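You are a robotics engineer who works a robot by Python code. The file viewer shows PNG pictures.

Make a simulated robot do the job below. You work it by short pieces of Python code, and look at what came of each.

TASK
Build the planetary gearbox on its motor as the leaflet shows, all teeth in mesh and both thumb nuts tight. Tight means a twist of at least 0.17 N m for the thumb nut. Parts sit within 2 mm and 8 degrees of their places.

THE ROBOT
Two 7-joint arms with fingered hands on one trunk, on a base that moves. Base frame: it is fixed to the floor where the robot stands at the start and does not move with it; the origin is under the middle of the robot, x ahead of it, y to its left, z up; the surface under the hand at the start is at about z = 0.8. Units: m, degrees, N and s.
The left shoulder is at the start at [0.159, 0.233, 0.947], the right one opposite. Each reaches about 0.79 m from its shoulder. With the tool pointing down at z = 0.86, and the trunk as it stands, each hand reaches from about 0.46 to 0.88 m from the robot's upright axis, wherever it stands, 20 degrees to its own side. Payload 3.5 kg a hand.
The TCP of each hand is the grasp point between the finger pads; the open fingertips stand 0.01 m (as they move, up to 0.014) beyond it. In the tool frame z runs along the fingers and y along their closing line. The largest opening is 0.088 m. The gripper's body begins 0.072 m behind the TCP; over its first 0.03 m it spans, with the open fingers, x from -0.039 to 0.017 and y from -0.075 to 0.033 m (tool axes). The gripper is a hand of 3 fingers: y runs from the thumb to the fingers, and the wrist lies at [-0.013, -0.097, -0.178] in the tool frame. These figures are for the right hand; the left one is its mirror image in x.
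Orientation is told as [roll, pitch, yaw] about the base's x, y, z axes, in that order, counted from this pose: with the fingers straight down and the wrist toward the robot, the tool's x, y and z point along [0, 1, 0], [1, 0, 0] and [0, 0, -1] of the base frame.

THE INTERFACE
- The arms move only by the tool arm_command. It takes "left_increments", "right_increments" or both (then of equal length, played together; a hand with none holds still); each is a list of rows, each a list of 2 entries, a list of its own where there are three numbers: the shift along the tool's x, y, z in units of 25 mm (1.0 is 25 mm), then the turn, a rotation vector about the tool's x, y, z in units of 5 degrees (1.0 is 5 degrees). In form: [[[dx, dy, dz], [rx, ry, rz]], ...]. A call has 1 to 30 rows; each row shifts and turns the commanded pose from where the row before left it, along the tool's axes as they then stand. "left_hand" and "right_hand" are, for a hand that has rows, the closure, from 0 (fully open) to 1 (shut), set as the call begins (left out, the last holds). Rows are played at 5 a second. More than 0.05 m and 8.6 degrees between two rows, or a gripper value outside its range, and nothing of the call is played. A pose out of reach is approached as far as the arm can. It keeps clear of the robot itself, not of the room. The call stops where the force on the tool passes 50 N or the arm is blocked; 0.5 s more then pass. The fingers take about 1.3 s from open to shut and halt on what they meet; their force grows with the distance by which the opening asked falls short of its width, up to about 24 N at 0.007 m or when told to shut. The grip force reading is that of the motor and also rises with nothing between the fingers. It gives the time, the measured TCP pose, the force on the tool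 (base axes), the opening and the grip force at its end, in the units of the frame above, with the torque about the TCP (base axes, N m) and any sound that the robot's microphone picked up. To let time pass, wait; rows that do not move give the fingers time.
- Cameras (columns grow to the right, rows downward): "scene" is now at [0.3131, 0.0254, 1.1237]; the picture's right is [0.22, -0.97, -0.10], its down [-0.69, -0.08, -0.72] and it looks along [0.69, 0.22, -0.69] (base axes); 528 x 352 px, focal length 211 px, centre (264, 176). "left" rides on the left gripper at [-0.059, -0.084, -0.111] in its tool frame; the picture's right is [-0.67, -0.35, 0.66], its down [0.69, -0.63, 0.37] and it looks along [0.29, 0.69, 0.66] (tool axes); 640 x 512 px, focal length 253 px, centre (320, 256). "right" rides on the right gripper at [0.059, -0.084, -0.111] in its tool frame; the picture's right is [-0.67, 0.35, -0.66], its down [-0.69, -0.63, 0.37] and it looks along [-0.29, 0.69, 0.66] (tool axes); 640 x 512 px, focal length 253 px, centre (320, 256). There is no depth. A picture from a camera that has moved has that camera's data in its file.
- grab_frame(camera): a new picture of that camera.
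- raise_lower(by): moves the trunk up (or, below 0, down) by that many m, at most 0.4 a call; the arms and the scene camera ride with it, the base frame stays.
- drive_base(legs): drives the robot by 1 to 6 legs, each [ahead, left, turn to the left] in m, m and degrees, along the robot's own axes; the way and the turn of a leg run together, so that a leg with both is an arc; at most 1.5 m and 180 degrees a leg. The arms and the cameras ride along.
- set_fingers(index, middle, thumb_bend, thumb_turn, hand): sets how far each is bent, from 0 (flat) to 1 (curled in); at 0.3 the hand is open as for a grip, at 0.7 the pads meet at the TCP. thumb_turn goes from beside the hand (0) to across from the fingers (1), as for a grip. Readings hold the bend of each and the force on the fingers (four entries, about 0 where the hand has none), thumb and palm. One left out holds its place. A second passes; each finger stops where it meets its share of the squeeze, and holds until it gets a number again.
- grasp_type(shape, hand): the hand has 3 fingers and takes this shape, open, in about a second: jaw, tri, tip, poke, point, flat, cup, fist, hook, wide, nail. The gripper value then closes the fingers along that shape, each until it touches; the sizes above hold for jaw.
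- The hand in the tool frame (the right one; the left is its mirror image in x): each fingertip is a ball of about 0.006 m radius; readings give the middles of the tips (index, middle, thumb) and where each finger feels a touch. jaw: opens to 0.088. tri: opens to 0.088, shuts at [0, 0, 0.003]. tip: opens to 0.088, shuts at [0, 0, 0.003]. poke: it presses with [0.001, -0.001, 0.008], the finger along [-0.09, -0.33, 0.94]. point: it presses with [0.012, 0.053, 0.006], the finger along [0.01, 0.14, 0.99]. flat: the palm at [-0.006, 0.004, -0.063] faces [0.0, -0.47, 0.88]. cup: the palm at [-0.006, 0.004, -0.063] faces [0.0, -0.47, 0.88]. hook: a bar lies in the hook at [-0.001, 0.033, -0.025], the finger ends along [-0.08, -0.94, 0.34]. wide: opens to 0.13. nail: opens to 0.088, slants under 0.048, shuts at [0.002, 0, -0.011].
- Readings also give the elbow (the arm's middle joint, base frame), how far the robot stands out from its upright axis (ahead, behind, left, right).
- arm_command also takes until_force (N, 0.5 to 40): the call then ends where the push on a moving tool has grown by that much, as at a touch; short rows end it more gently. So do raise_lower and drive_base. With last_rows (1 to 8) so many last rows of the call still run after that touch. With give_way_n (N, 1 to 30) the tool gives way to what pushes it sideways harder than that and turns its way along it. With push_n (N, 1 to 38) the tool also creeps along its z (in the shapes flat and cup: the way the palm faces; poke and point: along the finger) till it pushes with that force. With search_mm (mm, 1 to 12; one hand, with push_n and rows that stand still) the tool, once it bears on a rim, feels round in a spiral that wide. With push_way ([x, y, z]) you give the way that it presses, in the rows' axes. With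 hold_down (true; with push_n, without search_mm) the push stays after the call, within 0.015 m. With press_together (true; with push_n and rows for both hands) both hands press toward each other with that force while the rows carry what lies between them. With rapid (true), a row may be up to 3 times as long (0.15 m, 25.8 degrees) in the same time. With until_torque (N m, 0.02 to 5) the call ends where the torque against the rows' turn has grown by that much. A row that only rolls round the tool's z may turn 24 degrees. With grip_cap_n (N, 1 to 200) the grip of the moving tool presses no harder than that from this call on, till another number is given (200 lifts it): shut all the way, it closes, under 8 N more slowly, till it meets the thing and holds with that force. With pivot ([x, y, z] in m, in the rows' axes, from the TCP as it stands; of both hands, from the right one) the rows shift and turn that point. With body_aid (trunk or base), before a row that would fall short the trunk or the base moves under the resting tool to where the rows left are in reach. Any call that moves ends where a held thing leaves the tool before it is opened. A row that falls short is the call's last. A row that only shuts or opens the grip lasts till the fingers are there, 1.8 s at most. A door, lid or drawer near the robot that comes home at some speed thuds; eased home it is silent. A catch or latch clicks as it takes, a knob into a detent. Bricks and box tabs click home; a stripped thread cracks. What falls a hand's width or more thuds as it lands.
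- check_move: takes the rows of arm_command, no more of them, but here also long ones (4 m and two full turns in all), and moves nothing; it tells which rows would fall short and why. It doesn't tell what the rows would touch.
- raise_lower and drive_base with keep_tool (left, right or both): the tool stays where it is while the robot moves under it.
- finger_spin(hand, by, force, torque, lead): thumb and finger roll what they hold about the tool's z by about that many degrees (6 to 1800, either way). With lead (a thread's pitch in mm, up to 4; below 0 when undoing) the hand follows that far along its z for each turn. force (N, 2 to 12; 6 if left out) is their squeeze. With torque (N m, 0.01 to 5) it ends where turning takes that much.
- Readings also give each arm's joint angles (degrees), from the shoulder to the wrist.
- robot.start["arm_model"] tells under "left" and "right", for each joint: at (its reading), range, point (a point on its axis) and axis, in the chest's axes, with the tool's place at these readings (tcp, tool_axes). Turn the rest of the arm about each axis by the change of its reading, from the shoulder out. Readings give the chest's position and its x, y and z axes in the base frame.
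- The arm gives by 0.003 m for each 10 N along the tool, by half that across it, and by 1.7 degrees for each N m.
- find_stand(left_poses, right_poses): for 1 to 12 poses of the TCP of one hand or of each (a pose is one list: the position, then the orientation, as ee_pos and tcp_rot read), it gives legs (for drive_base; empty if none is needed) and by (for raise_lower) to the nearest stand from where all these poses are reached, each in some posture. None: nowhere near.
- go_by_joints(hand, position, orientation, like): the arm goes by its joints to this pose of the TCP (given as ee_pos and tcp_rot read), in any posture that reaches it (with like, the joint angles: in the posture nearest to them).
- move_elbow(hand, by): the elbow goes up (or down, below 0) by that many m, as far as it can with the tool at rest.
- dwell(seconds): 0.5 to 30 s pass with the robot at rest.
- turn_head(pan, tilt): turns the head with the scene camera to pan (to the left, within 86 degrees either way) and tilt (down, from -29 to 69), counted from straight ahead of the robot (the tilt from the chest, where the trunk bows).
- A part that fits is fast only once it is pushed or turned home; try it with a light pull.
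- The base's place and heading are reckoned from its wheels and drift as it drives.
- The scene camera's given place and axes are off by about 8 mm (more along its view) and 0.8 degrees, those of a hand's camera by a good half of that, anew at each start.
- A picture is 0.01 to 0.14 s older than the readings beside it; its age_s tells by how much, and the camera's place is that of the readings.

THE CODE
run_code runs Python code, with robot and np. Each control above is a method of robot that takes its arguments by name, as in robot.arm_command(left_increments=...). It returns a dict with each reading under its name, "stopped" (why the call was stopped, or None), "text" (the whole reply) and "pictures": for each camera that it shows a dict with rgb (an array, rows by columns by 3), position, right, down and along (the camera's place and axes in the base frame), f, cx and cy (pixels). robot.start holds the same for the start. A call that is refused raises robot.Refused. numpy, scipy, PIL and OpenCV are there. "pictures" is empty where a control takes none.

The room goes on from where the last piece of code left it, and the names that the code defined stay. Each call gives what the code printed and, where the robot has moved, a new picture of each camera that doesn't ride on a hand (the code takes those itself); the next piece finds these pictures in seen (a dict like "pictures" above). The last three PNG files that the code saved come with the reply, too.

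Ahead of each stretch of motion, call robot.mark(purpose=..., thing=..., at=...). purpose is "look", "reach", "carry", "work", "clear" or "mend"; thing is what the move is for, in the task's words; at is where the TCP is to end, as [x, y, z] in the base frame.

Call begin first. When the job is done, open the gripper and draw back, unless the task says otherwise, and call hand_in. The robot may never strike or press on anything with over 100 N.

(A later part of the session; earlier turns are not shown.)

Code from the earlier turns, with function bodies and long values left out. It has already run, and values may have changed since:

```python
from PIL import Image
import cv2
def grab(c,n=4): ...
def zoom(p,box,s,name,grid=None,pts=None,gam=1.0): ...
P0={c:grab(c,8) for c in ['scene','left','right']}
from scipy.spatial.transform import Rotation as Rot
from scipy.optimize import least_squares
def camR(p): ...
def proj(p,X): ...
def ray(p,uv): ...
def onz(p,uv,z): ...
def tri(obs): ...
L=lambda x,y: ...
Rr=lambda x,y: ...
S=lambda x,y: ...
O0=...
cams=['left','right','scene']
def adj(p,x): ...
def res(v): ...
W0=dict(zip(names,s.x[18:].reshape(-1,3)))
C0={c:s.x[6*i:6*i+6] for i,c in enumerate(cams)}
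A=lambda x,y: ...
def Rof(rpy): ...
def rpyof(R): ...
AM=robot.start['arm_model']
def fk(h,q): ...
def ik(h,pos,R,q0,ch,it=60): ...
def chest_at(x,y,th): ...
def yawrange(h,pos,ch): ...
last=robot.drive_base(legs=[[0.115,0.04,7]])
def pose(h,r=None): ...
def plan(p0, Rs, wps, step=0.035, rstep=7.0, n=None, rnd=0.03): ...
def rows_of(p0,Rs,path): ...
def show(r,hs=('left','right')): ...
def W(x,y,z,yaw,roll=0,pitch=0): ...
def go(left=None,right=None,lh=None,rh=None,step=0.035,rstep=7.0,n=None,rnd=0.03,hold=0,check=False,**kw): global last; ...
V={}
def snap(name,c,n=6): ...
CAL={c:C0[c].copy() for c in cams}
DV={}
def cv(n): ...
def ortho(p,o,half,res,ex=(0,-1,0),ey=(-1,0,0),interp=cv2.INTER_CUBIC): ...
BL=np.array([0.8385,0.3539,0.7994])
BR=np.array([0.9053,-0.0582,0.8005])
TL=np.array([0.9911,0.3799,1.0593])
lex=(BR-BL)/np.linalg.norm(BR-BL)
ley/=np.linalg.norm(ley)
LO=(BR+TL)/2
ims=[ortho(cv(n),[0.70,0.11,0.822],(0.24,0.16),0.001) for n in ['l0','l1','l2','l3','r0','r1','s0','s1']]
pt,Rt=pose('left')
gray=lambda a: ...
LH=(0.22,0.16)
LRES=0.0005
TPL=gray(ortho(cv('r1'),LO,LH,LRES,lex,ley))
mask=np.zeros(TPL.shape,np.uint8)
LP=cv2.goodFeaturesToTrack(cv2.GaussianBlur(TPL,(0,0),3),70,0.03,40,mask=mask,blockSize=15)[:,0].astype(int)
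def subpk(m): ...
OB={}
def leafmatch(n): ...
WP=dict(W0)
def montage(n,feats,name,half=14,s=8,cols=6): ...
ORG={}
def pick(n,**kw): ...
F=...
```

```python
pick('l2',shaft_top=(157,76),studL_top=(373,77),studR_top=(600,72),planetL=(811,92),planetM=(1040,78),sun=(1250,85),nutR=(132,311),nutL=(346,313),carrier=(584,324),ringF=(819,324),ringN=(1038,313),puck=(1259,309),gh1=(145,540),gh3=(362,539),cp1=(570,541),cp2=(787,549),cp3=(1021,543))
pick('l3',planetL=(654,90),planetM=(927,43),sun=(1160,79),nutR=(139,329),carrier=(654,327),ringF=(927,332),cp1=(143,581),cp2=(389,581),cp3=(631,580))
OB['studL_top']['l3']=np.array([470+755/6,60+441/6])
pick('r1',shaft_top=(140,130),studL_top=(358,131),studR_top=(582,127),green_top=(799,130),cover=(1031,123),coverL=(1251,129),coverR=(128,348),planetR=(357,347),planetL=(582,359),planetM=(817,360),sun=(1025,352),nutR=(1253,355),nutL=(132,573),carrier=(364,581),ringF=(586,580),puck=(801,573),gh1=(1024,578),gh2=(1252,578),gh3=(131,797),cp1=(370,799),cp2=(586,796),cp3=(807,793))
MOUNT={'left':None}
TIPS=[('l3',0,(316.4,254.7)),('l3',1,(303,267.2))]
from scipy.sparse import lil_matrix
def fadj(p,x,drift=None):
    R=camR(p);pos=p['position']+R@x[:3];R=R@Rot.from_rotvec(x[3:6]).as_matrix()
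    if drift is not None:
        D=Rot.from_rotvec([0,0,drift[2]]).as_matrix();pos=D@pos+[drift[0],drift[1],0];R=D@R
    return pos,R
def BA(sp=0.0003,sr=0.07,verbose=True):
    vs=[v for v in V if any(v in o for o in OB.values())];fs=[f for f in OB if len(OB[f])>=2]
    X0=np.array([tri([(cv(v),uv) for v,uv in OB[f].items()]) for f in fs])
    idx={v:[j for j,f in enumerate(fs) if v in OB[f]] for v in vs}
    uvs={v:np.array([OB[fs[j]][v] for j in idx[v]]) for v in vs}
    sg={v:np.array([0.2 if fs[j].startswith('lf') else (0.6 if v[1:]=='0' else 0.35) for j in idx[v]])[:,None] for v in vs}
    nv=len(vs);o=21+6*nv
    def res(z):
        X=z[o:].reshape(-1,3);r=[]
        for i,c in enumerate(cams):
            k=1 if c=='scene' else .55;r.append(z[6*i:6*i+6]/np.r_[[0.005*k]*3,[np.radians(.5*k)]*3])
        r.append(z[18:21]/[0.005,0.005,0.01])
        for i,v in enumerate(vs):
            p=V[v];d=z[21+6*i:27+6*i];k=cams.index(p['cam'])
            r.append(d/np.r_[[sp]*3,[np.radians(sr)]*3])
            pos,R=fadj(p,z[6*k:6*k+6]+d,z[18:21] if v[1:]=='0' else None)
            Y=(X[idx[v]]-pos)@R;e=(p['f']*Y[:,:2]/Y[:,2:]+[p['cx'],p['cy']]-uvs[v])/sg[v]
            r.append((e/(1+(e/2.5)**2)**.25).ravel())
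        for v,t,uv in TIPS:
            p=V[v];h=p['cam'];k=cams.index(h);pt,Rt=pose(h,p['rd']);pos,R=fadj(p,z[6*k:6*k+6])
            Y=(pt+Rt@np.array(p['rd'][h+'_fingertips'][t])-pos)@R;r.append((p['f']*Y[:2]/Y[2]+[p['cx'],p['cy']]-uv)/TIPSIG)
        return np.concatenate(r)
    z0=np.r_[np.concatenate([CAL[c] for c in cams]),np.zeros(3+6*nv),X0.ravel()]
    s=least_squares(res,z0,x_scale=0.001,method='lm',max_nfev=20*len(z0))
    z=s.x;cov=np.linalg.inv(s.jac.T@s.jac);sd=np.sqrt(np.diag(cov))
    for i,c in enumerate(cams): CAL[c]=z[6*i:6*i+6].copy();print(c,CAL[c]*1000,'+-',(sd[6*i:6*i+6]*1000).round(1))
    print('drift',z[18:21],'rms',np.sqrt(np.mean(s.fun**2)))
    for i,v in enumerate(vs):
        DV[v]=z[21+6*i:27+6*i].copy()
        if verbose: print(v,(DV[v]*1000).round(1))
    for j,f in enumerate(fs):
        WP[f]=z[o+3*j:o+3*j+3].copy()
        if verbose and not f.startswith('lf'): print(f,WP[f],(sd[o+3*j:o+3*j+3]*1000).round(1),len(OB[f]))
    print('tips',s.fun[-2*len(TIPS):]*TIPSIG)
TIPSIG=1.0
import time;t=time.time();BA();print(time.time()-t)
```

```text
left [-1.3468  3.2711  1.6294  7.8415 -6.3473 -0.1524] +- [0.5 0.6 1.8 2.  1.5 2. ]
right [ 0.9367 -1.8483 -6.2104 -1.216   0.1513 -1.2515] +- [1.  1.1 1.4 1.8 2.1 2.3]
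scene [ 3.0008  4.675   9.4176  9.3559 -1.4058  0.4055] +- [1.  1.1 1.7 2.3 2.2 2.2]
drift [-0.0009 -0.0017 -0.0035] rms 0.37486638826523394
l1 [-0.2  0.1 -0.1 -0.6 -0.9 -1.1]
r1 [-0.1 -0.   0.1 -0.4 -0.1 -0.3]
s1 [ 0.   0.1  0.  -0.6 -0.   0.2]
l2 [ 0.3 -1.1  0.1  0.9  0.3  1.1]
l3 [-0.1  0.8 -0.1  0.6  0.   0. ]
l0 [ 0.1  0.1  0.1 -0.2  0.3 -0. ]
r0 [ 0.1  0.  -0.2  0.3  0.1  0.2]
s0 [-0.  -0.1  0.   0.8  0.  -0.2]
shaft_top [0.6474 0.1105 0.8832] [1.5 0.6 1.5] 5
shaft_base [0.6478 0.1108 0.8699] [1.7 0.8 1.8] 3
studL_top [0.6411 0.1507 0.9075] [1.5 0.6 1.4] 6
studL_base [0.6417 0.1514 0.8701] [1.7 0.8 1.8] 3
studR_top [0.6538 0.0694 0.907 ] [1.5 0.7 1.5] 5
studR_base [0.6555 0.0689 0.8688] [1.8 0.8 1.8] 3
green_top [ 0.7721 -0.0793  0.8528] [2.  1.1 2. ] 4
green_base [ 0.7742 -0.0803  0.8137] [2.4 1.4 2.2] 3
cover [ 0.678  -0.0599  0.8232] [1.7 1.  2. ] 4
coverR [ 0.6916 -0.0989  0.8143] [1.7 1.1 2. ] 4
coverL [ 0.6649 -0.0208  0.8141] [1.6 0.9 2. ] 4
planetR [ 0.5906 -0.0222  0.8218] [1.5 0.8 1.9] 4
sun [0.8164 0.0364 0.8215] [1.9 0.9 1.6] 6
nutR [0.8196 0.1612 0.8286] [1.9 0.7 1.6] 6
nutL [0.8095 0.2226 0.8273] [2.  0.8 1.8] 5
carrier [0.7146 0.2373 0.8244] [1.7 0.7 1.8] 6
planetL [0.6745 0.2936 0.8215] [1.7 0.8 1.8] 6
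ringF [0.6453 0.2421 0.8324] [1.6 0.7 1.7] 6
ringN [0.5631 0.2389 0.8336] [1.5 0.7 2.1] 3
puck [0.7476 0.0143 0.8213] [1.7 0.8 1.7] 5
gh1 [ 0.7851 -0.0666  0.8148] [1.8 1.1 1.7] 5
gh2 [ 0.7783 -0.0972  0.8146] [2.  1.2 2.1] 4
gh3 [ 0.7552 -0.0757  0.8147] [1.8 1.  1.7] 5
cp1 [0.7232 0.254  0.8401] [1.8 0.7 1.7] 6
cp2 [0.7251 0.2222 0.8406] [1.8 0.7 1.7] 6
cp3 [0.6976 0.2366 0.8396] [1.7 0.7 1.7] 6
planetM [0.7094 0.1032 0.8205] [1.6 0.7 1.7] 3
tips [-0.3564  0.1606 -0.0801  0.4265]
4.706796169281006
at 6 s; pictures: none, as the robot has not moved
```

```python
def at_tool(P,off,yaw):
    R=Rof([0,0,yaw]);return (np.array(P)-R@np.array(off),R)
def still(h,n=1,**kw):
    global last
    last=robot.arm_command(**{h+'_increments':[[[0,0,0],[0,0,0]]]*n},**kw);show(last,(h,));return last
tg=at_tool([0.7146,0.2373,0.8232],[0.001,0,0.003],-15)
go(left=[tg],step=0.02,n=4)
snap('l4','left')
zoom(V['l4'],(270,220,450,420),6,'a.png',10)
```

```text
t 7.4 stopped: stopped in row 4 (left hand): the arm was blocked; the commanded pose is now the measured one
left [0.7127, 0.2374, 0.8522] [0.1, 0.0, -15.2] F [0.3, -0.6, -0.2] M [0.01, -0.03, 0.0] w 0.0679 grip 0.0 [0.1, 0.1, 0.0, 0.0, 0.0, 0.0] tips [[-0.0049, 0.0414, 0.0035], [0.0088, 0.0418, 0.0033], [0.0006, -0.0424, 0.0027]]
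   left joints allow a turn about the tool's z of : [100.0, -110.0]
   the left forearm leant on something, up to 35 N : 
   stops so far : 1
   stopped in row 4 (left hand) : the arm was blocked; the commanded pose is now the measured one
at 7 s; pictures: scene, l4.png, a.png
```

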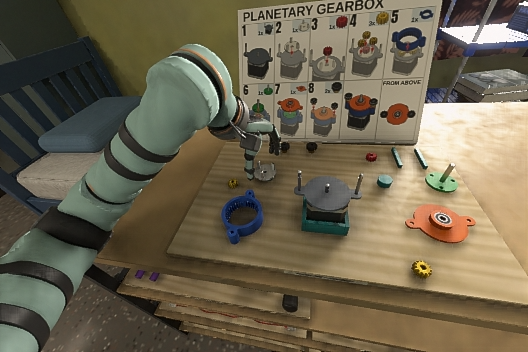

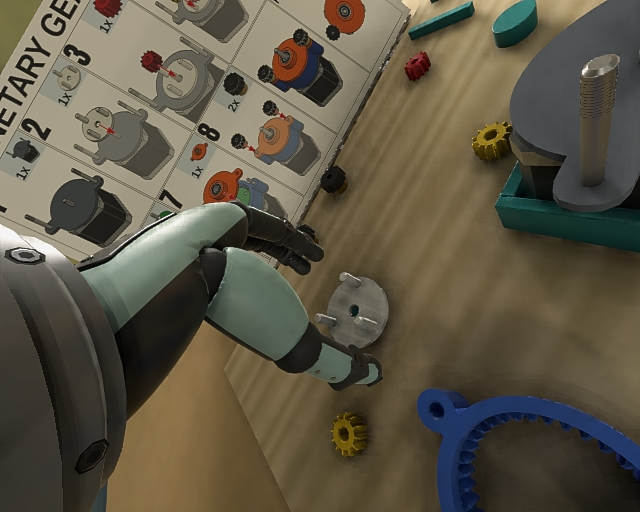

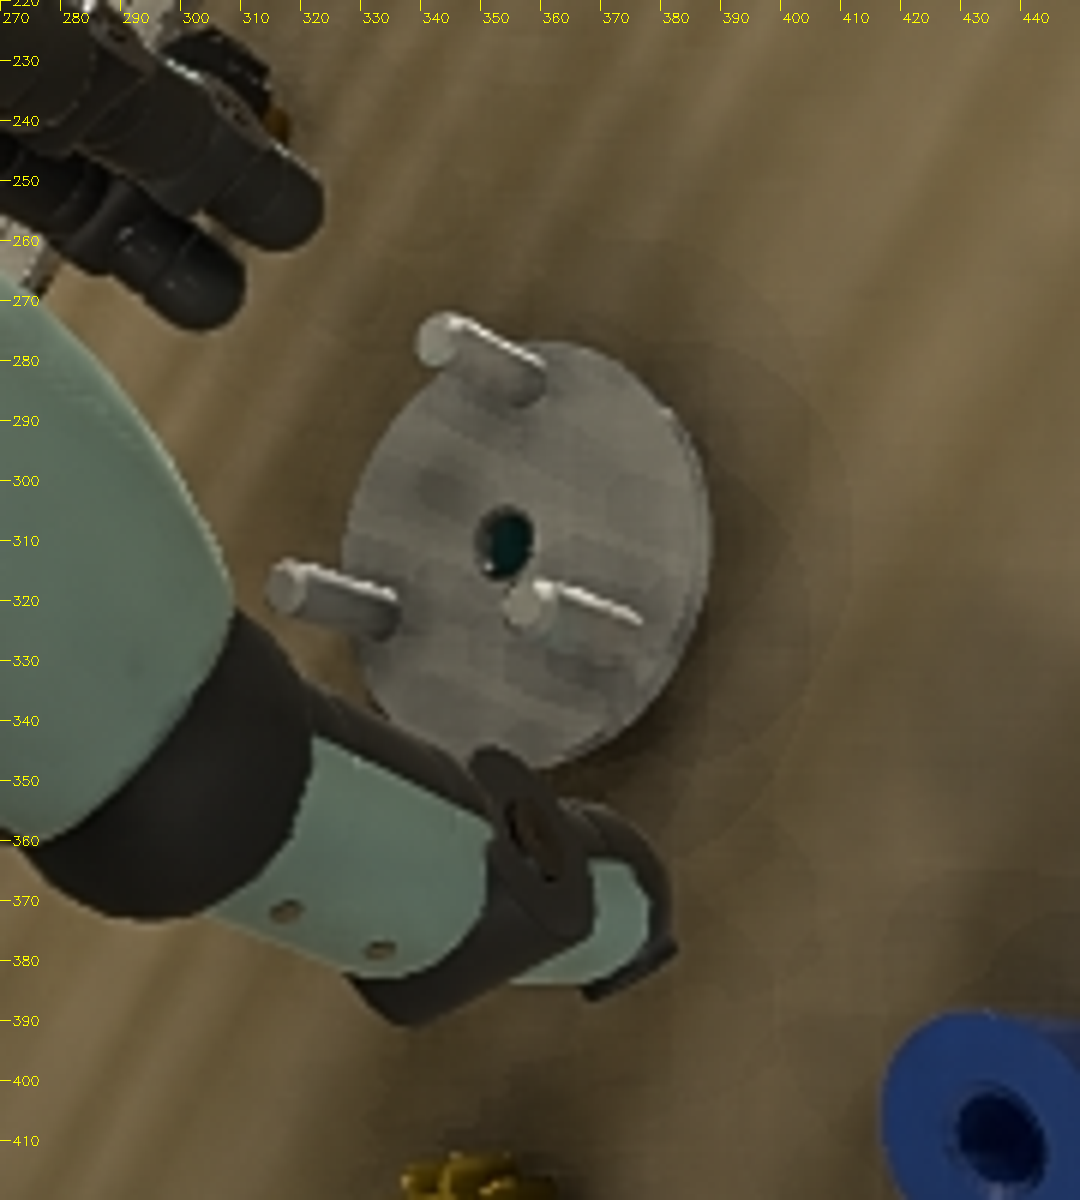

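```python
print(last['text']);print(V['l3']['rd']['left_elbow'],V['l3']['rd']['left_joint angles'])
```

```text
time_s: 7.4
left_ee_pos: [0.7127, 0.2374, 0.8522]
left_tcp_rot: [0.1, 0.0, -15.2]
left_ft_force: [0.3, -0.6, -0.2]
left_moment: [0.01, -0.03, 0.0]
left_width: 0.0679
left_finger_force: 0.0
left_shape: jaw
left_bend: [0.38, 0.38, 0.4, 0.98]
left_finger forces: [0.1, 0.1, 0.0, 0.0, 0.0, 0.0]
left_fingertips: [[-0.0049, 0.0414, 0.0035], [0.0088, 0.0418, 0.0033], [0.0006, -0.0424, 0.0027]]
left_joint angles: [84.0, 47.5, -25.6, 108.3, 97.1, -121.3, 77.2]
left_elbow: [0.4806, 0.4623, 0.8638]
right_ee_pos: [0.6436, -0.0018, 1.134]
right_tcp_rot: [0.0, 0.1, 6.8]
right_ft_force: [-0.4, 0.7, 0.2]
right_moment: [0.0, 0.01, 0.01]
right_width: 0.0876
right_finger_force: 0.0
right_shape: jaw
right_bend: [0.3, 0.3, 0.3, 0.97]
right_finger forces: [0.0, 0.0, 0.1, 0.0, 0.0, 0.0]
right_fingertips: [[0.0046, 0.0489, 0.0025], [-0.0094, 0.0495, 0.0027], [0.0002, -0.0502, 0.0008]]
right_joint angles: [163.8, 64.3, -85.0, 90.1, -117.5, 120.3, -160.6]
right_elbow: [0.4694, -0.27, 1.1827]
left joints allow a turn about the tool's z of: [100.0, -110.0]
the left forearm leant on something, up to 35 N
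trunk travel left (down, up): [-0.05, 0.404]
robot x, y, heading: [0.1104, 0.0455, 6.8]
stands out: [0.684, 0.255, 0.444, 0.421]
chest position: [0.2095, 0.058, 0.9463]
chest axes: [[0.9017, 0.1078, -0.4186], [-0.1182, 0.993, 0.001], [0.4158, 0.0486, 0.9082]]
head pan, tilt: [13.7, 19.9]
stops so far: 1
stopped in row 4 (left hand): the arm was blocked; the commanded pose is now the measured one
[0.4826, 0.4697, 0.8882] [87.7, 49.5, -26.3, 107.2, 101.6, -122.5, 78.4]
at 7 s; pictures: none, as the robot has not moved
```

```python
def chest(r=None):
    r=r or last;return np.array(r['chest position']),np.array(r['chest axes']).T
def follow(h,q,path,ch,bias=0):
    out=[]
    for pos,R in path:
        pc=ch[1].T@(np.array(pos)-ch[0]);Rc=ch[1].T@R
        for k in range(12):
            p,Rq,pts,axs=fk(h,q)
            e=np.r_[pc-p,Rot.from_matrix(Rc@Rq.T).as_rotvec()]
            J=np.vstack([np.cross(axs,p-pts).T,axs.T])
            q=q+np.degrees(np.linalg.pinv(J)@e)*0.6
        out.append((q.copy(),ch[0]+ch[1]@fk(h,q)[2][3]))
    return out
for a,b in(('l1','l2'),('l2','l3'),('l3','l4')):
    ra,rb=V[a]['rd'],V[b]['rd']
    o=follow('left',np.array(ra['left_joint angles']),plan(*pose('left',ra),[pose('left',rb)],n=20),chest(ra))
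    print(o[-1][0].round(1),o[-1][1],rb['left_joint angles'],rb['left_elbow'])
def swivel(h,q,ch,n=14):
    p0,R0_,_,_=fk(h,q);q=np.array(q,float)
    for i in range(n):
        print(q.round(0),(ch[0]+ch[1]@fk(h,q)[2][3]).round(3))
        for k in range(5):
            p,Rq,pts,axs=fk(h,q);J=np.vstack([np.cross(axs,p-pts).T,axs.T]);nv=np.linalg.svd(J)[2][-1]
            if (ch[1]@(fk(h,q+nv)[2][3]-pts[3]))[2]<0:nv=-nv
            q=q+nv*3+np.degrees(np.linalg.pinv(J)@np.r_[p0-p,Rot.from_matrix(R0_@Rq.T).as_rotvec()])
swivel('left',last['left_joint angles'],chest())
```

```text
[  97.4   68.   -26.2  116.3  124.9 -128.6   93.6] [0.44   0.5239 0.9679] [98.2, 69.1, -26.5, 117.2, 125.7, -128.2, 94.2] [0.4375, 0.5244, 0.9752]
[  87.4   48.6  -26.1  105.9  100.4 -122.1   77.1] [0.4853 0.4649 0.8818] [87.7, 49.5, -26.3, 107.2, 101.6, -122.5, 78.4] [0.4826, 0.4697, 0.8882]
[  84.    47.3  -26.2  107.2   96.2 -120.1   76. ] [0.481  0.4632 0.8658] [84.0, 47.5, -25.6, 108.3, 97.1, -121.3, 77.2] [0.4806, 0.4623, 0.8638]
[  84.   48.  -26.  108.   97. -121.   77.] [0.481 0.463 0.865]
[  88.   54.  -34.  109.   97. -111.   76.] [0.474 0.482 0.895]
[  93.   60.  -43.  109.   97. -102.   75.] [0.468 0.495 0.927]
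[100.  64. -52. 109.  98. -94.  74.] [0.461 0.503 0.957]
[107.  67. -62. 109.  98. -86.  73.] [0.455 0.506 0.986]
[114.  70. -73. 110.  98. -79.  72.] [0.449 0.505 1.014]
[122.  71. -83. 110.  98. -72.  71.] [0.443 0.502 1.039]
[131.  71. -94. 110.  99. -65.  70.] [0.438 0.495 1.064]
[ 139.   70. -105.  110.   99.  -59.   69.] [0.432 0.486 1.088]
[ 146.   68. -115.  109.  100.  -52.   67.] [0.427 0.473 1.111]
[ 154.   65. -125.  109.  101.  -44.   66.] [0.421 0.457 1.135]
[ 160.   61. -135.  109.  104.  -36.   63.] [0.416 0.436 1.157]
[ 165.   56. -143.  109.  108.  -28.   59.] [0.411 0.411 1.178]
[ 169.   51. -150.  108.  114.  -21.   53.] [0.408 0.386 1.193]
at 7 s; pictures: none, as the robot has not moved
```

```python
def preview(h,wps,r=None,pr=True):
    r=r or last;ch=chest(r);q=np.array(r[h+'_joint angles'],float);p0,R0_=pose(h,r)
    off=p0-(ch[0]+ch[1]@fk(h,q)[0]);rg=np.array(AM[h]['range']);zmin=9;mg=999
    for w in wps:
        o=follow(h,q,[(a-off,b) for a,b in plan(p0,R0_,[w],n=10)],ch);q=o[-1][0];p0,R0_=w
        zmin=min(zmin,min(e[2] for _,e in o));mg=min(mg,min(np.minimum(a-rg[:,0],rg[:,1]-a).min() for a,_ in o))
        if pr: print(w[0],rpyof(w[1]).round(0),'q',q.round(0),'elbow',o[-1][1].round(3))
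    return zmin,mg
_go=go
def go(left=None,right=None,**kw):
    for h,w in(('left',left),('right',right)):
        if w is not None and not kw.get('check'):
            z,mg=preview(h,w,pr=False)
            assert z>0.915,('elbow low',h,z)
            if mg<5: print('joint margin',h,mg)
    r=_go(left=left,right=right,**kw)
    if r: print('elbows',r['left_elbow'],r['right_elbow'])
    return r
robot.mark(purpose='mend',thing='left elbow, clear of the bench',at=last['left_ee_pos'])
last=robot.move_elbow(hand='left',by=0.13);show(last,('left',));print(last['left_elbow'],last['left_joint angles'])
snap('l5','left')
print(preview('left',[tg,W(.647,.11,.93,-10),W(.647,.11,.875,-10),W(.75,.06,.95,-21),W(.816,.036,.82,-21),W(.647,.11,.88,-21),W(.6745,.2936,.82,-21),W(.647,.11,.88,-21),W(.709,.103,.82,-81),W(.63,.11,.88,-81),W(.604,.24,.825,-87),W(.647,.11,.88,9)]))
```

```text
t 8.7 stopped: None
left [0.7133, 0.2378, 0.8504] [0.1, 0.0, -15.2] F [-0.6, -1.0, 0.6] M [0.0, -0.01, -0.03] w 0.0679 grip 0.1 [0.1, 0.0, 0.1, 0.1, 0.0, 0.0] tips [[-0.0049, 0.0414, 0.0035], [0.0088, 0.0418, 0.0033], [0.0006, -0.0424, 0.0027]]
   the left forearm leant on something, up to 9 N : 
   stops so far : 1
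[0.4548, 0.5061, 0.9878] [107.1, 67.5, -63.2, 109.3, 97.6, -85.2, 72.7]
[0.7143 0.2363 0.8262] [  0.   0. -15.] q [104.  67. -64. 110.  94. -83.  73.] elbow [0.456 0.507 0.977]
[0.647 0.11  0.93 ] [  0.   0. -10.] q [ 130.   52.  -70.  111.  112. -103.  105.] elbow [0.493 0.417 1.07 ]
[0.647 0.11  0.875] [  0.   0. -10.] q [ 124.   52.  -72.  116.  103. -100.  108.] elbow [0.502 0.422 1.04 ]
[0.75 0.06 0.95] [  0.   0. -21.] q [127.  36. -64.  78. 106. -96.  73.] elbow [0.527 0.344 1.042]
[0.816 0.036 0.82 ] [  0.   0. -21.] q [115.  24. -67.  62.  89. -80.  61.] elbow [0.544 0.301 0.965]
[0.647 0.11  0.88 ] [  0.   0. -21.] q [120.  53. -67. 116. 102. -95.  93.] elbow [0.5   0.435 1.024]
[0.6745 0.2936 0.82  ] [  0.   0. -21.] q [ 96.  81. -58. 118.  98. -75.  59.] elbow [0.396 0.555 0.978]
[0.647 0.11  0.88 ] [  0.   0. -21.] q [119.  53. -67. 116. 102. -95.  93.] elbow [0.5   0.435 1.023]
[0.709 0.103 0.82 ] [  0.   0. -81.] q [100.  41. -51.  84. 123. -88.  -0.] elbow [0.521 0.407 0.92 ]
[0.63 0.11 0.88] [  0.   0. -81.] q [105.  51. -50. 104. 128. -89.  15.] elbow [0.504 0.447 0.958]
[0.604 0.24  0.825] [  0.   0. -87.] q [ 84.  70. -40. 112. 138. -90.  -7.] elbow [0.421 0.539 0.924]
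[0.647 0.11  0.88 ] [0. 0. 9.] q [ 131.   47.  -78.  113.  111. -111.  133.] elbow [0.505 0.391 1.066]
(np.float64(0.9196011963003501), np.float64(20.557121855882883))
at 9 s; pictures: scene, l5.png
```

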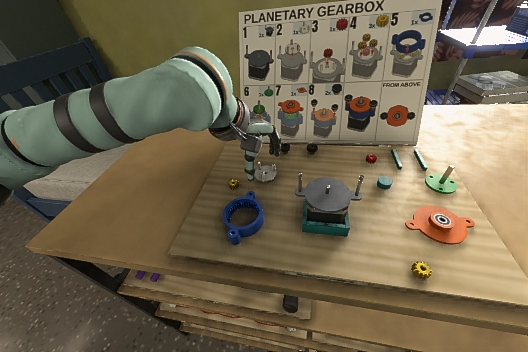

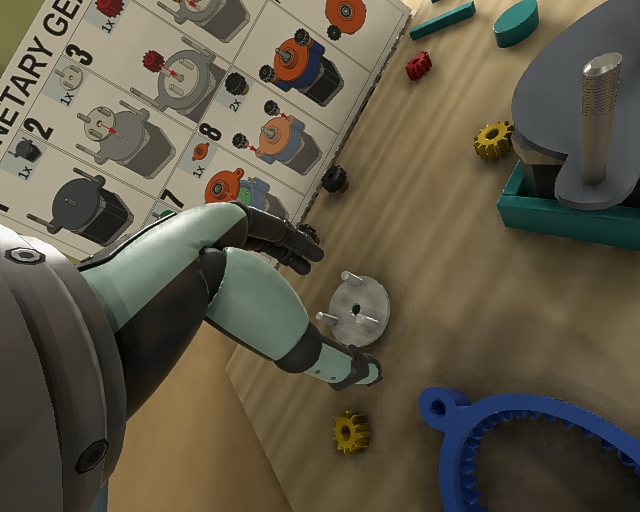

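```python
def inimg(p,X,m=8):
    uv=proj(p,X);H_,W_=p['rgb'].shape[:2];return ((np.array(X)-p['position'])@p['along']>0.02) and m<uv[0]<W_-m and m<uv[1]<H_-m
def automatch(n,feats,half=0.005,srch=0.005,thr=0.85):
    p=cv(n);got=[]
    for f in feats:
        X=WP[f]
        if not inimg(p,X): continue
        u=lambda q:(q['position']-X)/np.linalg.norm(q['position']-X)
        c=[v for v in OB[f] if v!=n and V[v]['cam']==p['cam'] and inimg(cv(v),X) and v[1:]!='0'] or [v for v in OB[f] if v!=n]
        v=max(c,key=lambda v:u(cv(v))@u(p)-2*np.linalg.norm(cv(v)['position']-X)**2);q=cv(v)
        res=0.0002;T=gray(ortho(q,onz(q,OB[f][v],X[2]),half,res));G=gray(ortho(p,X,half+srch,res))
        r=subpk(cv2.matchTemplate(cv2.GaussianBlur(G,(0,0),2),cv2.GaussianBlur(T,(0,0),2),cv2.TM_CCOEFF_NORMED))
        if r and r[2]>thr:
            OB[f][n]=proj(p,X+np.array([-(r[1]*res-srch),-(r[0]*res-srch),0]));got.append(f)
    return got
def locate(n,sp=0.001,sr=0.1):
    p=V[n];fs=[f for f in OB if n in OB[f] and f in WP];X=np.array([WP[f] for f in fs]);uv=np.array([OB[f][n] for f in fs])
    sg=np.array([0.25 if f.startswith('lf') else 0.35 for f in fs])[:,None]
    def res(d): return np.r_[d/np.r_[[sp]*3,[np.radians(sr)]*3],((proj(adj(p,CAL[p['cam']]+d),X)-uv)/sg).ravel()]
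    s=least_squares(res,np.zeros(6),loss='soft_l1',x_scale=0.001);DV[n]=s.x
    sd=np.sqrt(np.diag(np.linalg.inv(s.jac.T@s.jac)))
    print(n,'n',len(fs),'dpos(base,mm)',(camR(p)@s.x[:3]*1000).round(2),'drot deg',np.degrees(camR(p)@s.x[3:]).round(2),'sd',(sd[:3]*1000).round(2),'rms',np.sqrt(np.mean(s.fun[6:]**2)).round(2))
def truetool(n):
    # tool pose implied by the located camera
    p=V[n];h=p['cam'];pt,Rt=pose(h,p['rd']);a=adj(p,CAL[h]);b=cv(n);D=camR(b)@camR(a).T
    return b['position']+D@(pt-a['position']),D@Rt
STATIC=['shaft_top','studL_top','studR_top','cover','coverL','coverR','planetR','planetL','planetM','sun','nutR','nutL','carrier','ringF','ringN','gh1','gh2','gh3']
for n in('l4','l5'):
    print(leafmatch(n),automatch(n,STATIC))
BA(sp=0.001,sr=0.08)
for n in('l2','l3','l4','l5'): locate(n);print(truetool(n)[0])
```

```text
37 ['planetL', 'planetM', 'sun', 'nutR', 'carrier', 'ringF']
37 ['planetL', 'planetM', 'sun', 'nutR', 'carrier', 'ringF']
left [-1.2637  2.7453  0.911   4.5439 -6.6889  0.0448] +- [0.6 0.6 1.9 2.3 2.  2.4]
right [ 1.1601 -2.1269 -5.441  -0.8771 -3.441  -2.0433] +- [1.4 1.4 1.6 2.3 2.4 2.6]
scene [ 3.2937  3.9669  9.172   7.6501 -4.5691  0.7384] +- [1.4 1.4 1.9 2.6 2.6 2.6]
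drift [-0.0002 -0.002  -0.0032] rms 0.3295209093357694
l1 [-0.5 -0.   0.  -0.2 -0.7 -0.4]
r1 [-0.1 -0.  -0.1  0.  -0.1 -0.2]
s1 [ 0.2  0.4  0.3 -0.  -0.2  0.1]
l2 [ 0.3 -1.4  0.1 -0.6 -0.2  0.9]
l3 [-0.3  1.4 -0.2  0.2  0.6 -0.1]
l0 [ 0.4 -0.2  0.1 -0.2 -0.1  0.1]
r0 [ 0.3 -0.3 -0.7 -0.1 -0.2  0. ]
s0 [-0.1 -0.3  0.   0.2  0.1 -0.1]
l4 [ 0.2 -0.1 -0.6  0.9  0.1 -0.6]
l5 [ 0.3  0.   0.8  0.5 -0.1  0. ]
shaft_top [0.6468 0.1111 0.8841] [1.6 0.8 1.7] 5
shaft_base [0.6471 0.1115 0.8706] [1.8 0.9 2. ] 3
studL_top [0.6405 0.1511 0.9082] [1.6 0.8 1.6] 6
studL_base [0.641  0.152  0.8709] [1.8 0.9 1.9] 3
studR_top [0.6533 0.0701 0.9077] [1.6 0.9 1.6] 5
studR_base [0.655  0.0697 0.8694] [1.9 1.  2. ] 3
green_top [ 0.7716 -0.0778  0.8528] [2.2 1.4 2.2] 4
green_base [ 0.7738 -0.0788  0.8138] [2.6 1.6 2.4] 3
cover [ 0.6776 -0.0586  0.8235] [1.9 1.3 2.1] 4
coverR [ 0.6913 -0.0975  0.8146] [1.9 1.4 2.2] 4
coverL [ 0.6645 -0.0197  0.8146] [1.8 1.1 2.1] 4
planetR [ 0.5903 -0.0212  0.8225] [1.6 1.1 2.1] 4
sun [0.8155 0.0377 0.8216] [2.1 1.1 1.8] 8
nutR [0.8182 0.1621 0.8292] [2.1 0.8 1.8] 8
nutL [0.808  0.2233 0.8281] [2.2 0.9 2. ] 5
carrier [0.7132 0.2377 0.8257] [1.9 0.8 1.9] 8
planetL [0.673  0.2936 0.8232] [1.8 0.9 1.9] 8
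ringF [0.6441 0.2423 0.8338] [1.7 0.8 1.9] 8
ringN [0.5623 0.2388 0.835 ] [1.5 0.9 2.2] 3
puck [0.7469 0.0156 0.8218] [1.9 1.1 1.9] 5
gh1 [ 0.7846 -0.0651  0.8148] [2.1 1.4 1.9] 5
gh2 [ 0.7778 -0.0956  0.8147] [2.3 1.5 2.3] 4
gh3 [ 0.7548 -0.0742  0.8148] [2.  1.4 1.9] 5
cp1 [0.7218 0.2544 0.8412] [1.9 0.8 1.9] 6
cp2 [0.7238 0.2227 0.8416] [1.9 0.8 1.8] 6
cp3 [0.6963 0.237  0.8408] [1.8 0.8 1.9] 6
planetM [0.7084 0.1041 0.8213] [1.8 0.9 1.8] 5
tips [-0.3666  0.0894 -0.0308  0.2885]
l2 n 69 dpos(base,mm) [ 0.63 -1.27  0.2 ] drot deg [ 0.06  0.02 -0.01] sd [0.23 0.16 0.12] rms 0.37
[0.6346 0.2869 0.9613]
l3 n 51 dpos(base,mm) [-0.6   1.37 -0.16] drot deg [-0.02  0.02 -0.02] sd [0.14 0.09 0.08] rms 0.28
[0.7112 0.2419 0.8736]
l4 n 43 dpos(base,mm) [-0.5  -0.24  0.28] drot deg [-0.05 -0.03 -0.01] sd [0.14 0.17 0.13] rms 0.16
[0.7123 0.237  0.8525]
l5 n 43 dpos(base,mm) [ 0.42 -0.06 -0.7 ] drot deg [-0.01 -0.02 -0.02] sd [0.14 0.17 0.14] rms 0.2
[0.7138 0.2377 0.8497]
at 9 s; pictures: none, as the robot has not moved
```

```python
LEVEL=[('planetL','planetM'),('planetL','planetR'),('planetM','sun'),('nutL','nutR'),('ringF','ringN'),('gh1','gh2'),('gh1','gh3'),('coverL','coverR'),('studL_top','studR_top'),('cp1','cp2'),('cp1','cp3')]
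def BA(sp=0.001,sr=0.08,verbose=True,skip=()):
    vs=[v for v in V if any(v in o for o in OB.values()) and v not in skip];fs=[f for f in OB if len([v for v in OB[f] if v in vs])>=2]
    X0=np.array([tri([(cv(v),uv) for v,uv in OB[f].items()]) for f in fs])
    idx={v:[j for j,f in enumerate(fs) if v in OB[f]] for v in vs}
    uvs={v:np.array([OB[fs[j]][v] for j in idx[v]]) for v in vs}
    sg={v:np.array([0.2 if fs[j].startswith('lf') else (0.6 if v[1:]=='0' else 0.35) for j in idx[v]])[:,None] for v in vs}
    nv=len(vs);o=21+6*nv;lv=np.array([(fs.index(a),fs.index(b)) for a,b in LEVEL if a in fs and b in fs])
    def res(z):
        X=z[o:].reshape(-1,3);r=[]
        for i,c in enumerate(cams):
            k=1 if c=='scene' else .55;r.append(z[6*i:6*i+6]/np.r_[[0.005*k]*3,[np.radians(.5*k)]*3])
        r.append(z[18:21]/[0.005,0.005,0.01]);r.append((X[lv[:,0],2]-X[lv[:,1],2])/0.0002)
        for i,v in enumerate(vs):
            p=V[v];d=z[21+6*i:27+6*i];k=cams.index(p['cam'])
            r.append(d/np.r_[[sp]*3,[np.radians(sr)]*3])
            pos,R=fadj(p,z[6*k:6*k+6]+d,z[18:21] if v[1:]=='0' else None)
            Y=(X[idx[v]]-pos)@R;e=(p['f']*Y[:,:2]/Y[:,2:]+[p['cx'],p['cy']]-uvs[v])/sg[v]
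            r.append((e/(1+(e/2.5)**2)**.25).ravel())
        for v,t,uv in TIPS:
            p=V[v];h=p['cam'];k=cams.index(h);pt,Rt=pose(h,p['rd']);pos,R=fadj(p,z[6*k:6*k+6])
            Y=(pt+Rt@np.array(p['rd'][h+'_fingertips'][t])-pos)@R;r.append((p['f']*Y[:2]/Y[2]+[p['cx'],p['cy']]-uv)/TIPSIG)
        return np.concatenate(r)
    z=np.r_[np.concatenate([CAL[c] for c in cams]),np.zeros(3),np.concatenate([DV.get(v,np.zeros(6)) for v in vs]),X0.ravel()]
    for it in range(6):
        r0=res(z);J=np.empty((len(r0),len(z)))
        for k in range(len(z)):
            y=z.copy();y[k]+=1e-6;J[:,k]=(res(y)-r0)/1e-6
        H=J.T@J;dz=-np.linalg.solve(H,J.T@r0);z=z+dz
        if abs(dz).max()<2e-5:break
    sd=np.sqrt(np.diag(np.linalg.inv(H)));r0=res(z)
    for i,c in enumerate(cams): CAL[c]=z[6*i:6*i+6].copy();print(c,(CAL[c]*1000).round(1),'+-',(sd[6*i:6*i+6]*1000).round(1))
    print('it',it,'rms',np.sqrt(np.mean(r0**2)))
    for i,v in enumerate(vs):
        DV[v]=z[21+6*i:27+6*i].copy()
        if verbose: print(v,(camR(V[v])@DV[v][:3]*1000).round(1),np.degrees(camR(V[v])@DV[v][3:]).round(2))
    for j,f in enumerate(fs):
        WP[f]=z[o+3*j:o+3*j+3].copy()
        if verbose and not f.startswith('lf'): print(f,WP[f],len(OB[f]))
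    print('tips',r0[-2*len(TIPS):]*TIPSIG)
BA()
print(truetool('l5')[0],last['left_ee_pos'])
def circfit(n,c,r,rng=0.002,arcs=None,fixr=False,pol=0,N=120,name=None,col=None):
    # fit a horizontal circle at height c[2] to image edges; arcs in degrees (base frame)
    p=cv(n) if isinstance(n,str) else n;im=cv2.GaussianBlur(p['rgb'].astype(np.float32),(0,0),0.5);c=np.array(c,float)
    th=np.radians(np.concatenate([np.arange(a,b,360/N) for a,b in (arcs or [(0,360)])]));U=np.stack([np.cos(th),np.sin(th),0*th],1)
    for it in range(3):
        t=np.linspace(-rng,rng,41);uv=(proj(p,c+U[:,None]*(r+t)[None,:,None])-.5).astype(np.float32)
        Sg=cv2.remap(im,uv[...,0],uv[...,1],cv2.INTER_CUBIC);d=Sg[:,4:]-Sg[:,:-4]
        g=np.linalg.norm(d,axis=2) if col is None else d@np.array(col,float)
        if pol: g=g*(np.sign(d.sum(2))==pol)
        k=g.argmax(1);E=c+U*(r+t[2:-2][k])[:,None]
        f=lambda v:(np.linalg.norm(E[:,:2]-v[:2],axis=1)-(r if fixr else v[2]))/0.0002
        s=least_squares(f,np.r_[c[:2],r],loss='cauchy',x_scale=0.001);c[:2]=s.x[:2];r=r if fixr else s.x[2];rng=max(0.001,rng*.6)
    if name:
        uv=proj(p,E);b=np.r_[uv.min(0)-10,uv.max(0)+10].astype(int);zoom(p,tuple(b),int(max(2,800/max(b[2]-b[0],b[3]-b[1]))),name,10,pts=uv,gam=.8)
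    return c,r,np.median(abs(s.fun))*0.2
for n in('l2','l3','l4','l5'): print(n,circfit(n,WP['carrier'],0.024,arcs=[(-100,100)]),circfit(n,WP['carrier'],0.004,rng=0.0015))
print(circfit('l2',np.r_[WP['shaft_top'][:2],0.870],0.035,arcs=[(-60,75),(120,250)],name='a.png'))
```

```text
left [-1.3  2.9  1.3  5.3 -6.6 -1. ] +- [0.6 0.6 1.9 2.2 1.9 2.2]
right [ 0.9 -2.4 -5.4 -0.8 -2.2 -2.6] +- [1.4 1.3 1.6 2.2 2.2 2.5]
scene [ 3.2  4.1  9.5  8.2 -3.8 -0.3] +- [1.4 1.4 1.9 2.4 2.5 2.4]
it 5 rms 0.3348079995752054
l1 [0.  0.4 0.2] [ 0.01 -0.01  0.04]
r1 [-0.1  0.2 -0. ] [-0.01  0.01  0.01]
s1 [-0.  -0.1 -0.6] [0.01 0.01 0.01]
l2 [ 0.6 -1.2  0.3] [ 0.06  0.03 -0.01]
l3 [-0.5  1.3 -0.1] [-0.02  0.01 -0.02]
l0 [-0.1 -0.3 -0.4] [0.01 0.01 0.  ]
r0 [-0.2  0.1  0.7] [0.01 0.   0.  ]
s0 [0.2 0.1 0.2] [-0.   -0.02 -0.  ]
l4 [-0.4 -0.3  0.4] [-0.05 -0.03 -0.01]
l5 [ 0.5 -0.2 -0.6] [-0.01 -0.03 -0.01]
shaft_top [0.6472 0.1111 0.884 ] 5
shaft_base [0.6475 0.1115 0.8705] 3
studL_top [0.6409 0.1511 0.9079] 6
studL_base [0.6414 0.152  0.8707] 3
studR_top [0.6536 0.0702 0.9078] 5
studR_base [0.6554 0.0697 0.8692] 3
green_top [ 0.7721 -0.0779  0.853 ] 4
green_base [ 0.7743 -0.079   0.8139] 3
cover [ 0.678  -0.0587  0.8236] 4
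coverR [ 0.6918 -0.0976  0.8146] 4
coverL [ 0.6649 -0.0198  0.8146] 4
planetR [ 0.5908 -0.0214  0.8219] 4
sun [0.8159 0.0377 0.8218] 8
nutR [0.819  0.162  0.8289] 8
nutL [0.8078 0.2231 0.8288] 5
carrier [0.7137 0.2377 0.8254] 8
planetL [0.6738 0.2942 0.8219] 8
ringF [0.6445 0.2422 0.8337] 8
ringN [0.5628 0.2387 0.8337] 3
puck [0.7473 0.0155 0.8218] 5
gh1 [ 0.7851 -0.0652  0.815 ] 5
gh2 [ 0.7782 -0.0957  0.815 ] 4
gh3 [ 0.7552 -0.0743  0.815 ] 5
cp1 [0.7222 0.2544 0.8409] 6
cp2 [0.7246 0.2227 0.841 ] 6
cp3 [0.6966 0.2369 0.8409] 6
planetM [0.7085 0.1044 0.8218] 5
tips [-0.3241  0.0859 -0.0313  0.3042]
[0.7139 0.2376 0.8498] [0.7133, 0.2378, 0.8504]
l2 (array([0.7137, 0.2381, 0.8254]), np.float64(0.023023831880007787), np.float64(0.18501764424564554)) (array([0.7134, 0.2377, 0.8254]), np.float64(0.003248265250504105), np.float64(0.264932534153846))
l3 (array([0.7137, 0.238 , 0.8254]), np.float64(0.022946966740898887), np.float64(0.13322174788942334)) (array([0.7133, 0.2378, 0.8254]), np.float64(0.003418854496148209), np.float64(0.20548661287969963))
l4 (array([0.7137, 0.238 , 0.8254]), np.float64(0.02293335274265087), np.float64(0.1456075992884026)) (array([0.7138, 0.2381, 0.8254]), np.float64(0.0039111297800280736), np.float64(0.14113239640098926))
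l5 (array([0.7138, 0.238 , 0.8254]), np.float64(0.022880991667978162), np.float64(0.09211334414241726)) (array([0.7133, 0.2378, 0.8254]), np.float64(0.003255241453339862), np.float64(0.11278286124055224))
(array([0.6472, 0.1108, 0.87  ]), np.float64(0.033996153010610784), np.float64(0.11091473222266113))
at 9 s; pictures: a.png
```

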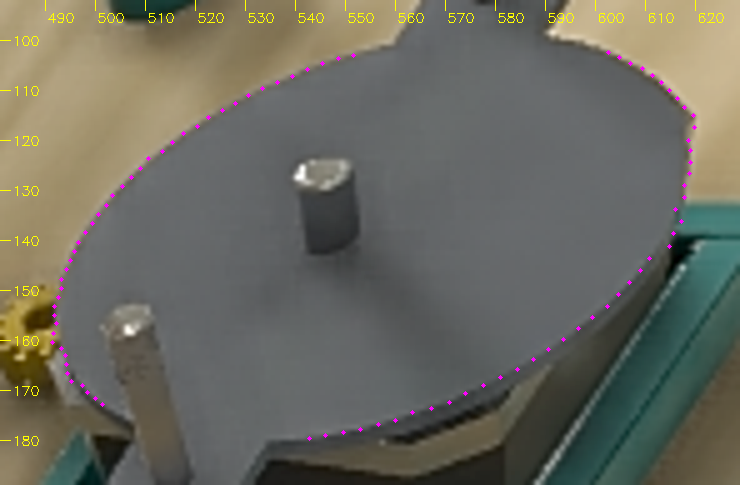

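```python
robot.mark(purpose='reach',thing='planet carrier',at=[0.7135,0.237,0.827])
tg=at_tool([0.7137,0.238,0.824],[0.001,0,0.003],-15)
corr=np.array(last['left_ee_pos'])-truetool('l5')[0]
go(left=[(tg[0]+corr*0.7,tg[1])],n=3,lh=0.27)
snap('l6','left');print(leafmatch('l6'),automatch('l6',STATIC));locate('l6');print(truetool('l6')[0])
zoom(V['l6'],(270,220,420,400),6,'a.png',10)
```

```text
t 9.7 stopped: None
left [0.7114, 0.2377, 0.8284] [0.1, 0.0, -15.2] F [-0.1, 0.0, 0.0] M [-0.02, 0.02, -0.02] w 0.0644 grip 0.0 [0.0, 0.0, 0.0, 0.0, 0.1, 0.0] tips [[-0.0048, 0.0374, 0.0032], [0.0082, 0.0381, 0.0027], [0.0001, -0.0383, 0.0024]]
   left joints allow a turn about the tool's z of : [110.0, -110.0]
   stops so far : 1
elbows [0.4556, 0.5111, 0.9811] [0.4669, -0.2686, 1.184]
32 ['planetL', 'planetM', 'sun', 'nutR', 'ringF']
l6 n 37 dpos(base,mm) [-0.48  0.08  0.09] drot deg [-0.04 -0.01  0.03] sd [0.12 0.16 0.13] rms 0.25
[0.7109 0.2378 0.8285]
at 10 s; pictures: scene, l6.png, a.png
```

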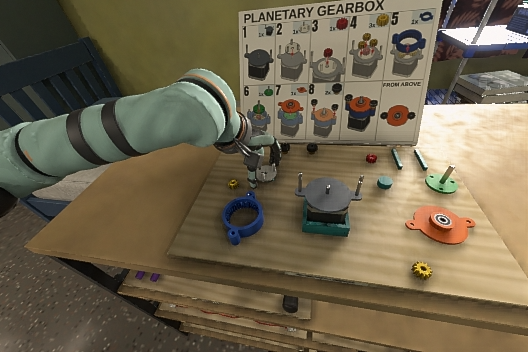

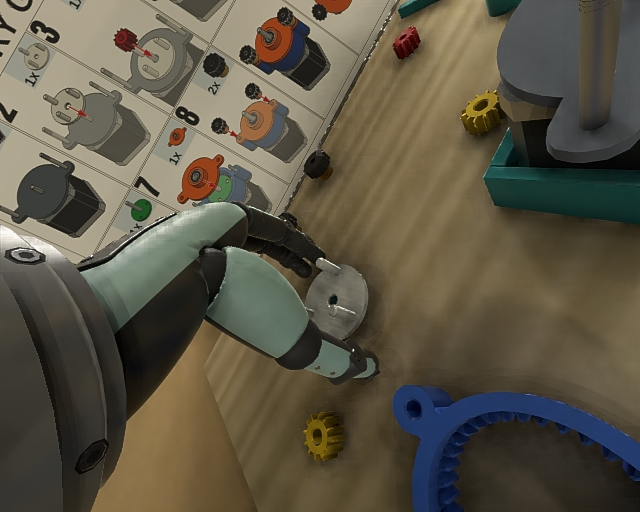

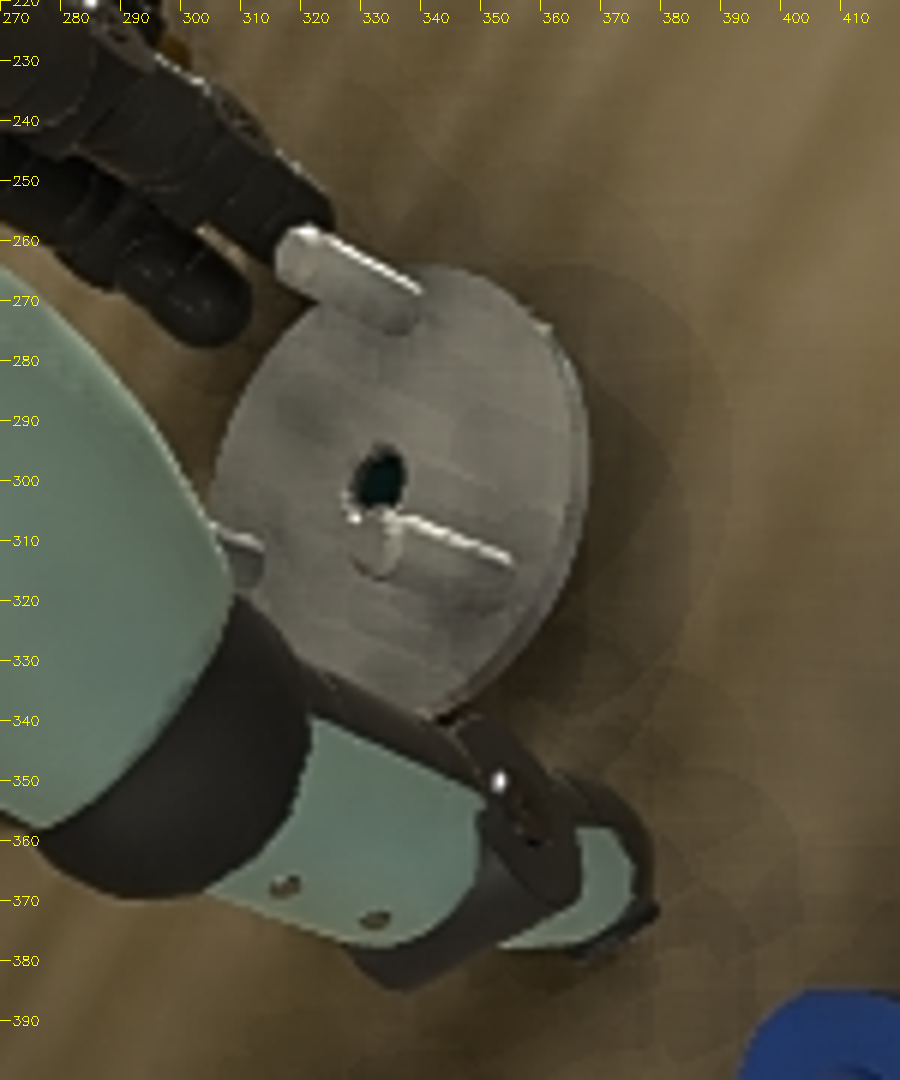

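```python
r=robot.grab_frame(camera='left');print(r['text']);print(last['text'])
for n in('l2','l3','l4','l5','l6'):
    p=V[n];pt,Rt=pose('left',p['rd']);print(n,Rt.T@(p['position']-pt),(Rt.T@camR(p))[:,2],p['rd']['chest position'],p['rd']['right_ee_pos'])
```

```text
taken
time_s: 9.7
left_ee_pos: [0.7114, 0.2377, 0.8284]
left_tcp_rot: [0.1, 0.0, -15.2]
left_ft_force: [-0.1, 0.0, 0.0]
left_moment: [-0.02, 0.02, -0.02]
left_width: 0.0644
left_finger_force: 0.0
left_shape: jaw
left_bend: [0.41, 0.41, 0.4, 0.99]
left_finger forces: [0.0, 0.0, 0.0, 0.0, 0.1, 0.0]
left_fingertips: [[-0.0048, 0.0374, 0.0032], [0.0082, 0.0381, 0.0027], [0.0001, -0.0383, 0.0024]]
left_joint angles: [104.3, 67.2, -63.6, 110.6, 93.9, -83.2, 73.3]
left_elbow: [0.4556, 0.5111, 0.9811]
right_ee_pos: [0.6442, -0.0021, 1.1354]
right_tcp_rot: [0.0, 0.1, 6.8]
right_ft_force: [-0.5, -0.3, -0.7]
right_moment: [0.01, -0.02, 0.01]
right_width: 0.0876
right_finger_force: 0.1
right_shape: jaw
right_bend: [0.3, 0.3, 0.3, 0.97]
right_finger forces: [0.0, 0.1, 0.0, 0.0, 0.0, 0.0]
right_fingertips: [[0.0046, 0.0489, 0.0025], [-0.0094, 0.0495, 0.0027], [0.0002, -0.0502, 0.0008]]
right_joint angles: [163.5, 64.4, -85.0, 90.4, -117.4, 120.1, -160.3]
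right_elbow: [0.4669, -0.2686, 1.184]
left joints allow a turn about the tool's z of: [110.0, -110.0]
trunk travel left (down, up): [-0.05, 0.404]
robot x, y, heading: [0.1104, 0.0456, 6.8]
stands out: [0.682, 0.255, 0.481, 0.42]
chest position: [0.209, 0.0595, 0.9488]
chest axes: [[0.9027, 0.1073, -0.4167], [-0.1182, 0.993, -0.0003], [0.4137, 0.0495, 0.9091]]
head pan, tilt: [13.7, 19.9]
stops so far: 1
l2 [-0.0583 -0.0843 -0.1099] [0.2854 0.6946 0.6604] [0.2094, 0.06, 0.9469] [0.6451, -0.0015, 1.1347]
l3 [-0.0601 -0.0835 -0.1113] [0.2859 0.694  0.6608] [0.2094, 0.0594, 0.9485] [0.6449, -0.0017, 1.1347]
l4 [-0.0586 -0.0836 -0.1089] [0.287  0.6935 0.6608] [0.2095, 0.058, 0.9463] [0.6436, -0.0018, 1.134]
l5 [-0.0584 -0.0854 -0.1122] [0.2864 0.6947 0.6599] [0.2098, 0.0588, 0.948] [0.6437, -0.0023, 1.1353]
l6 [-0.0584 -0.0828 -0.1105] [0.2858 0.694  0.6608] [0.209, 0.0595, 0.9488] [0.6442, -0.0021, 1.1354]
at 10 s; pictures: none, as the robot has not moved
```

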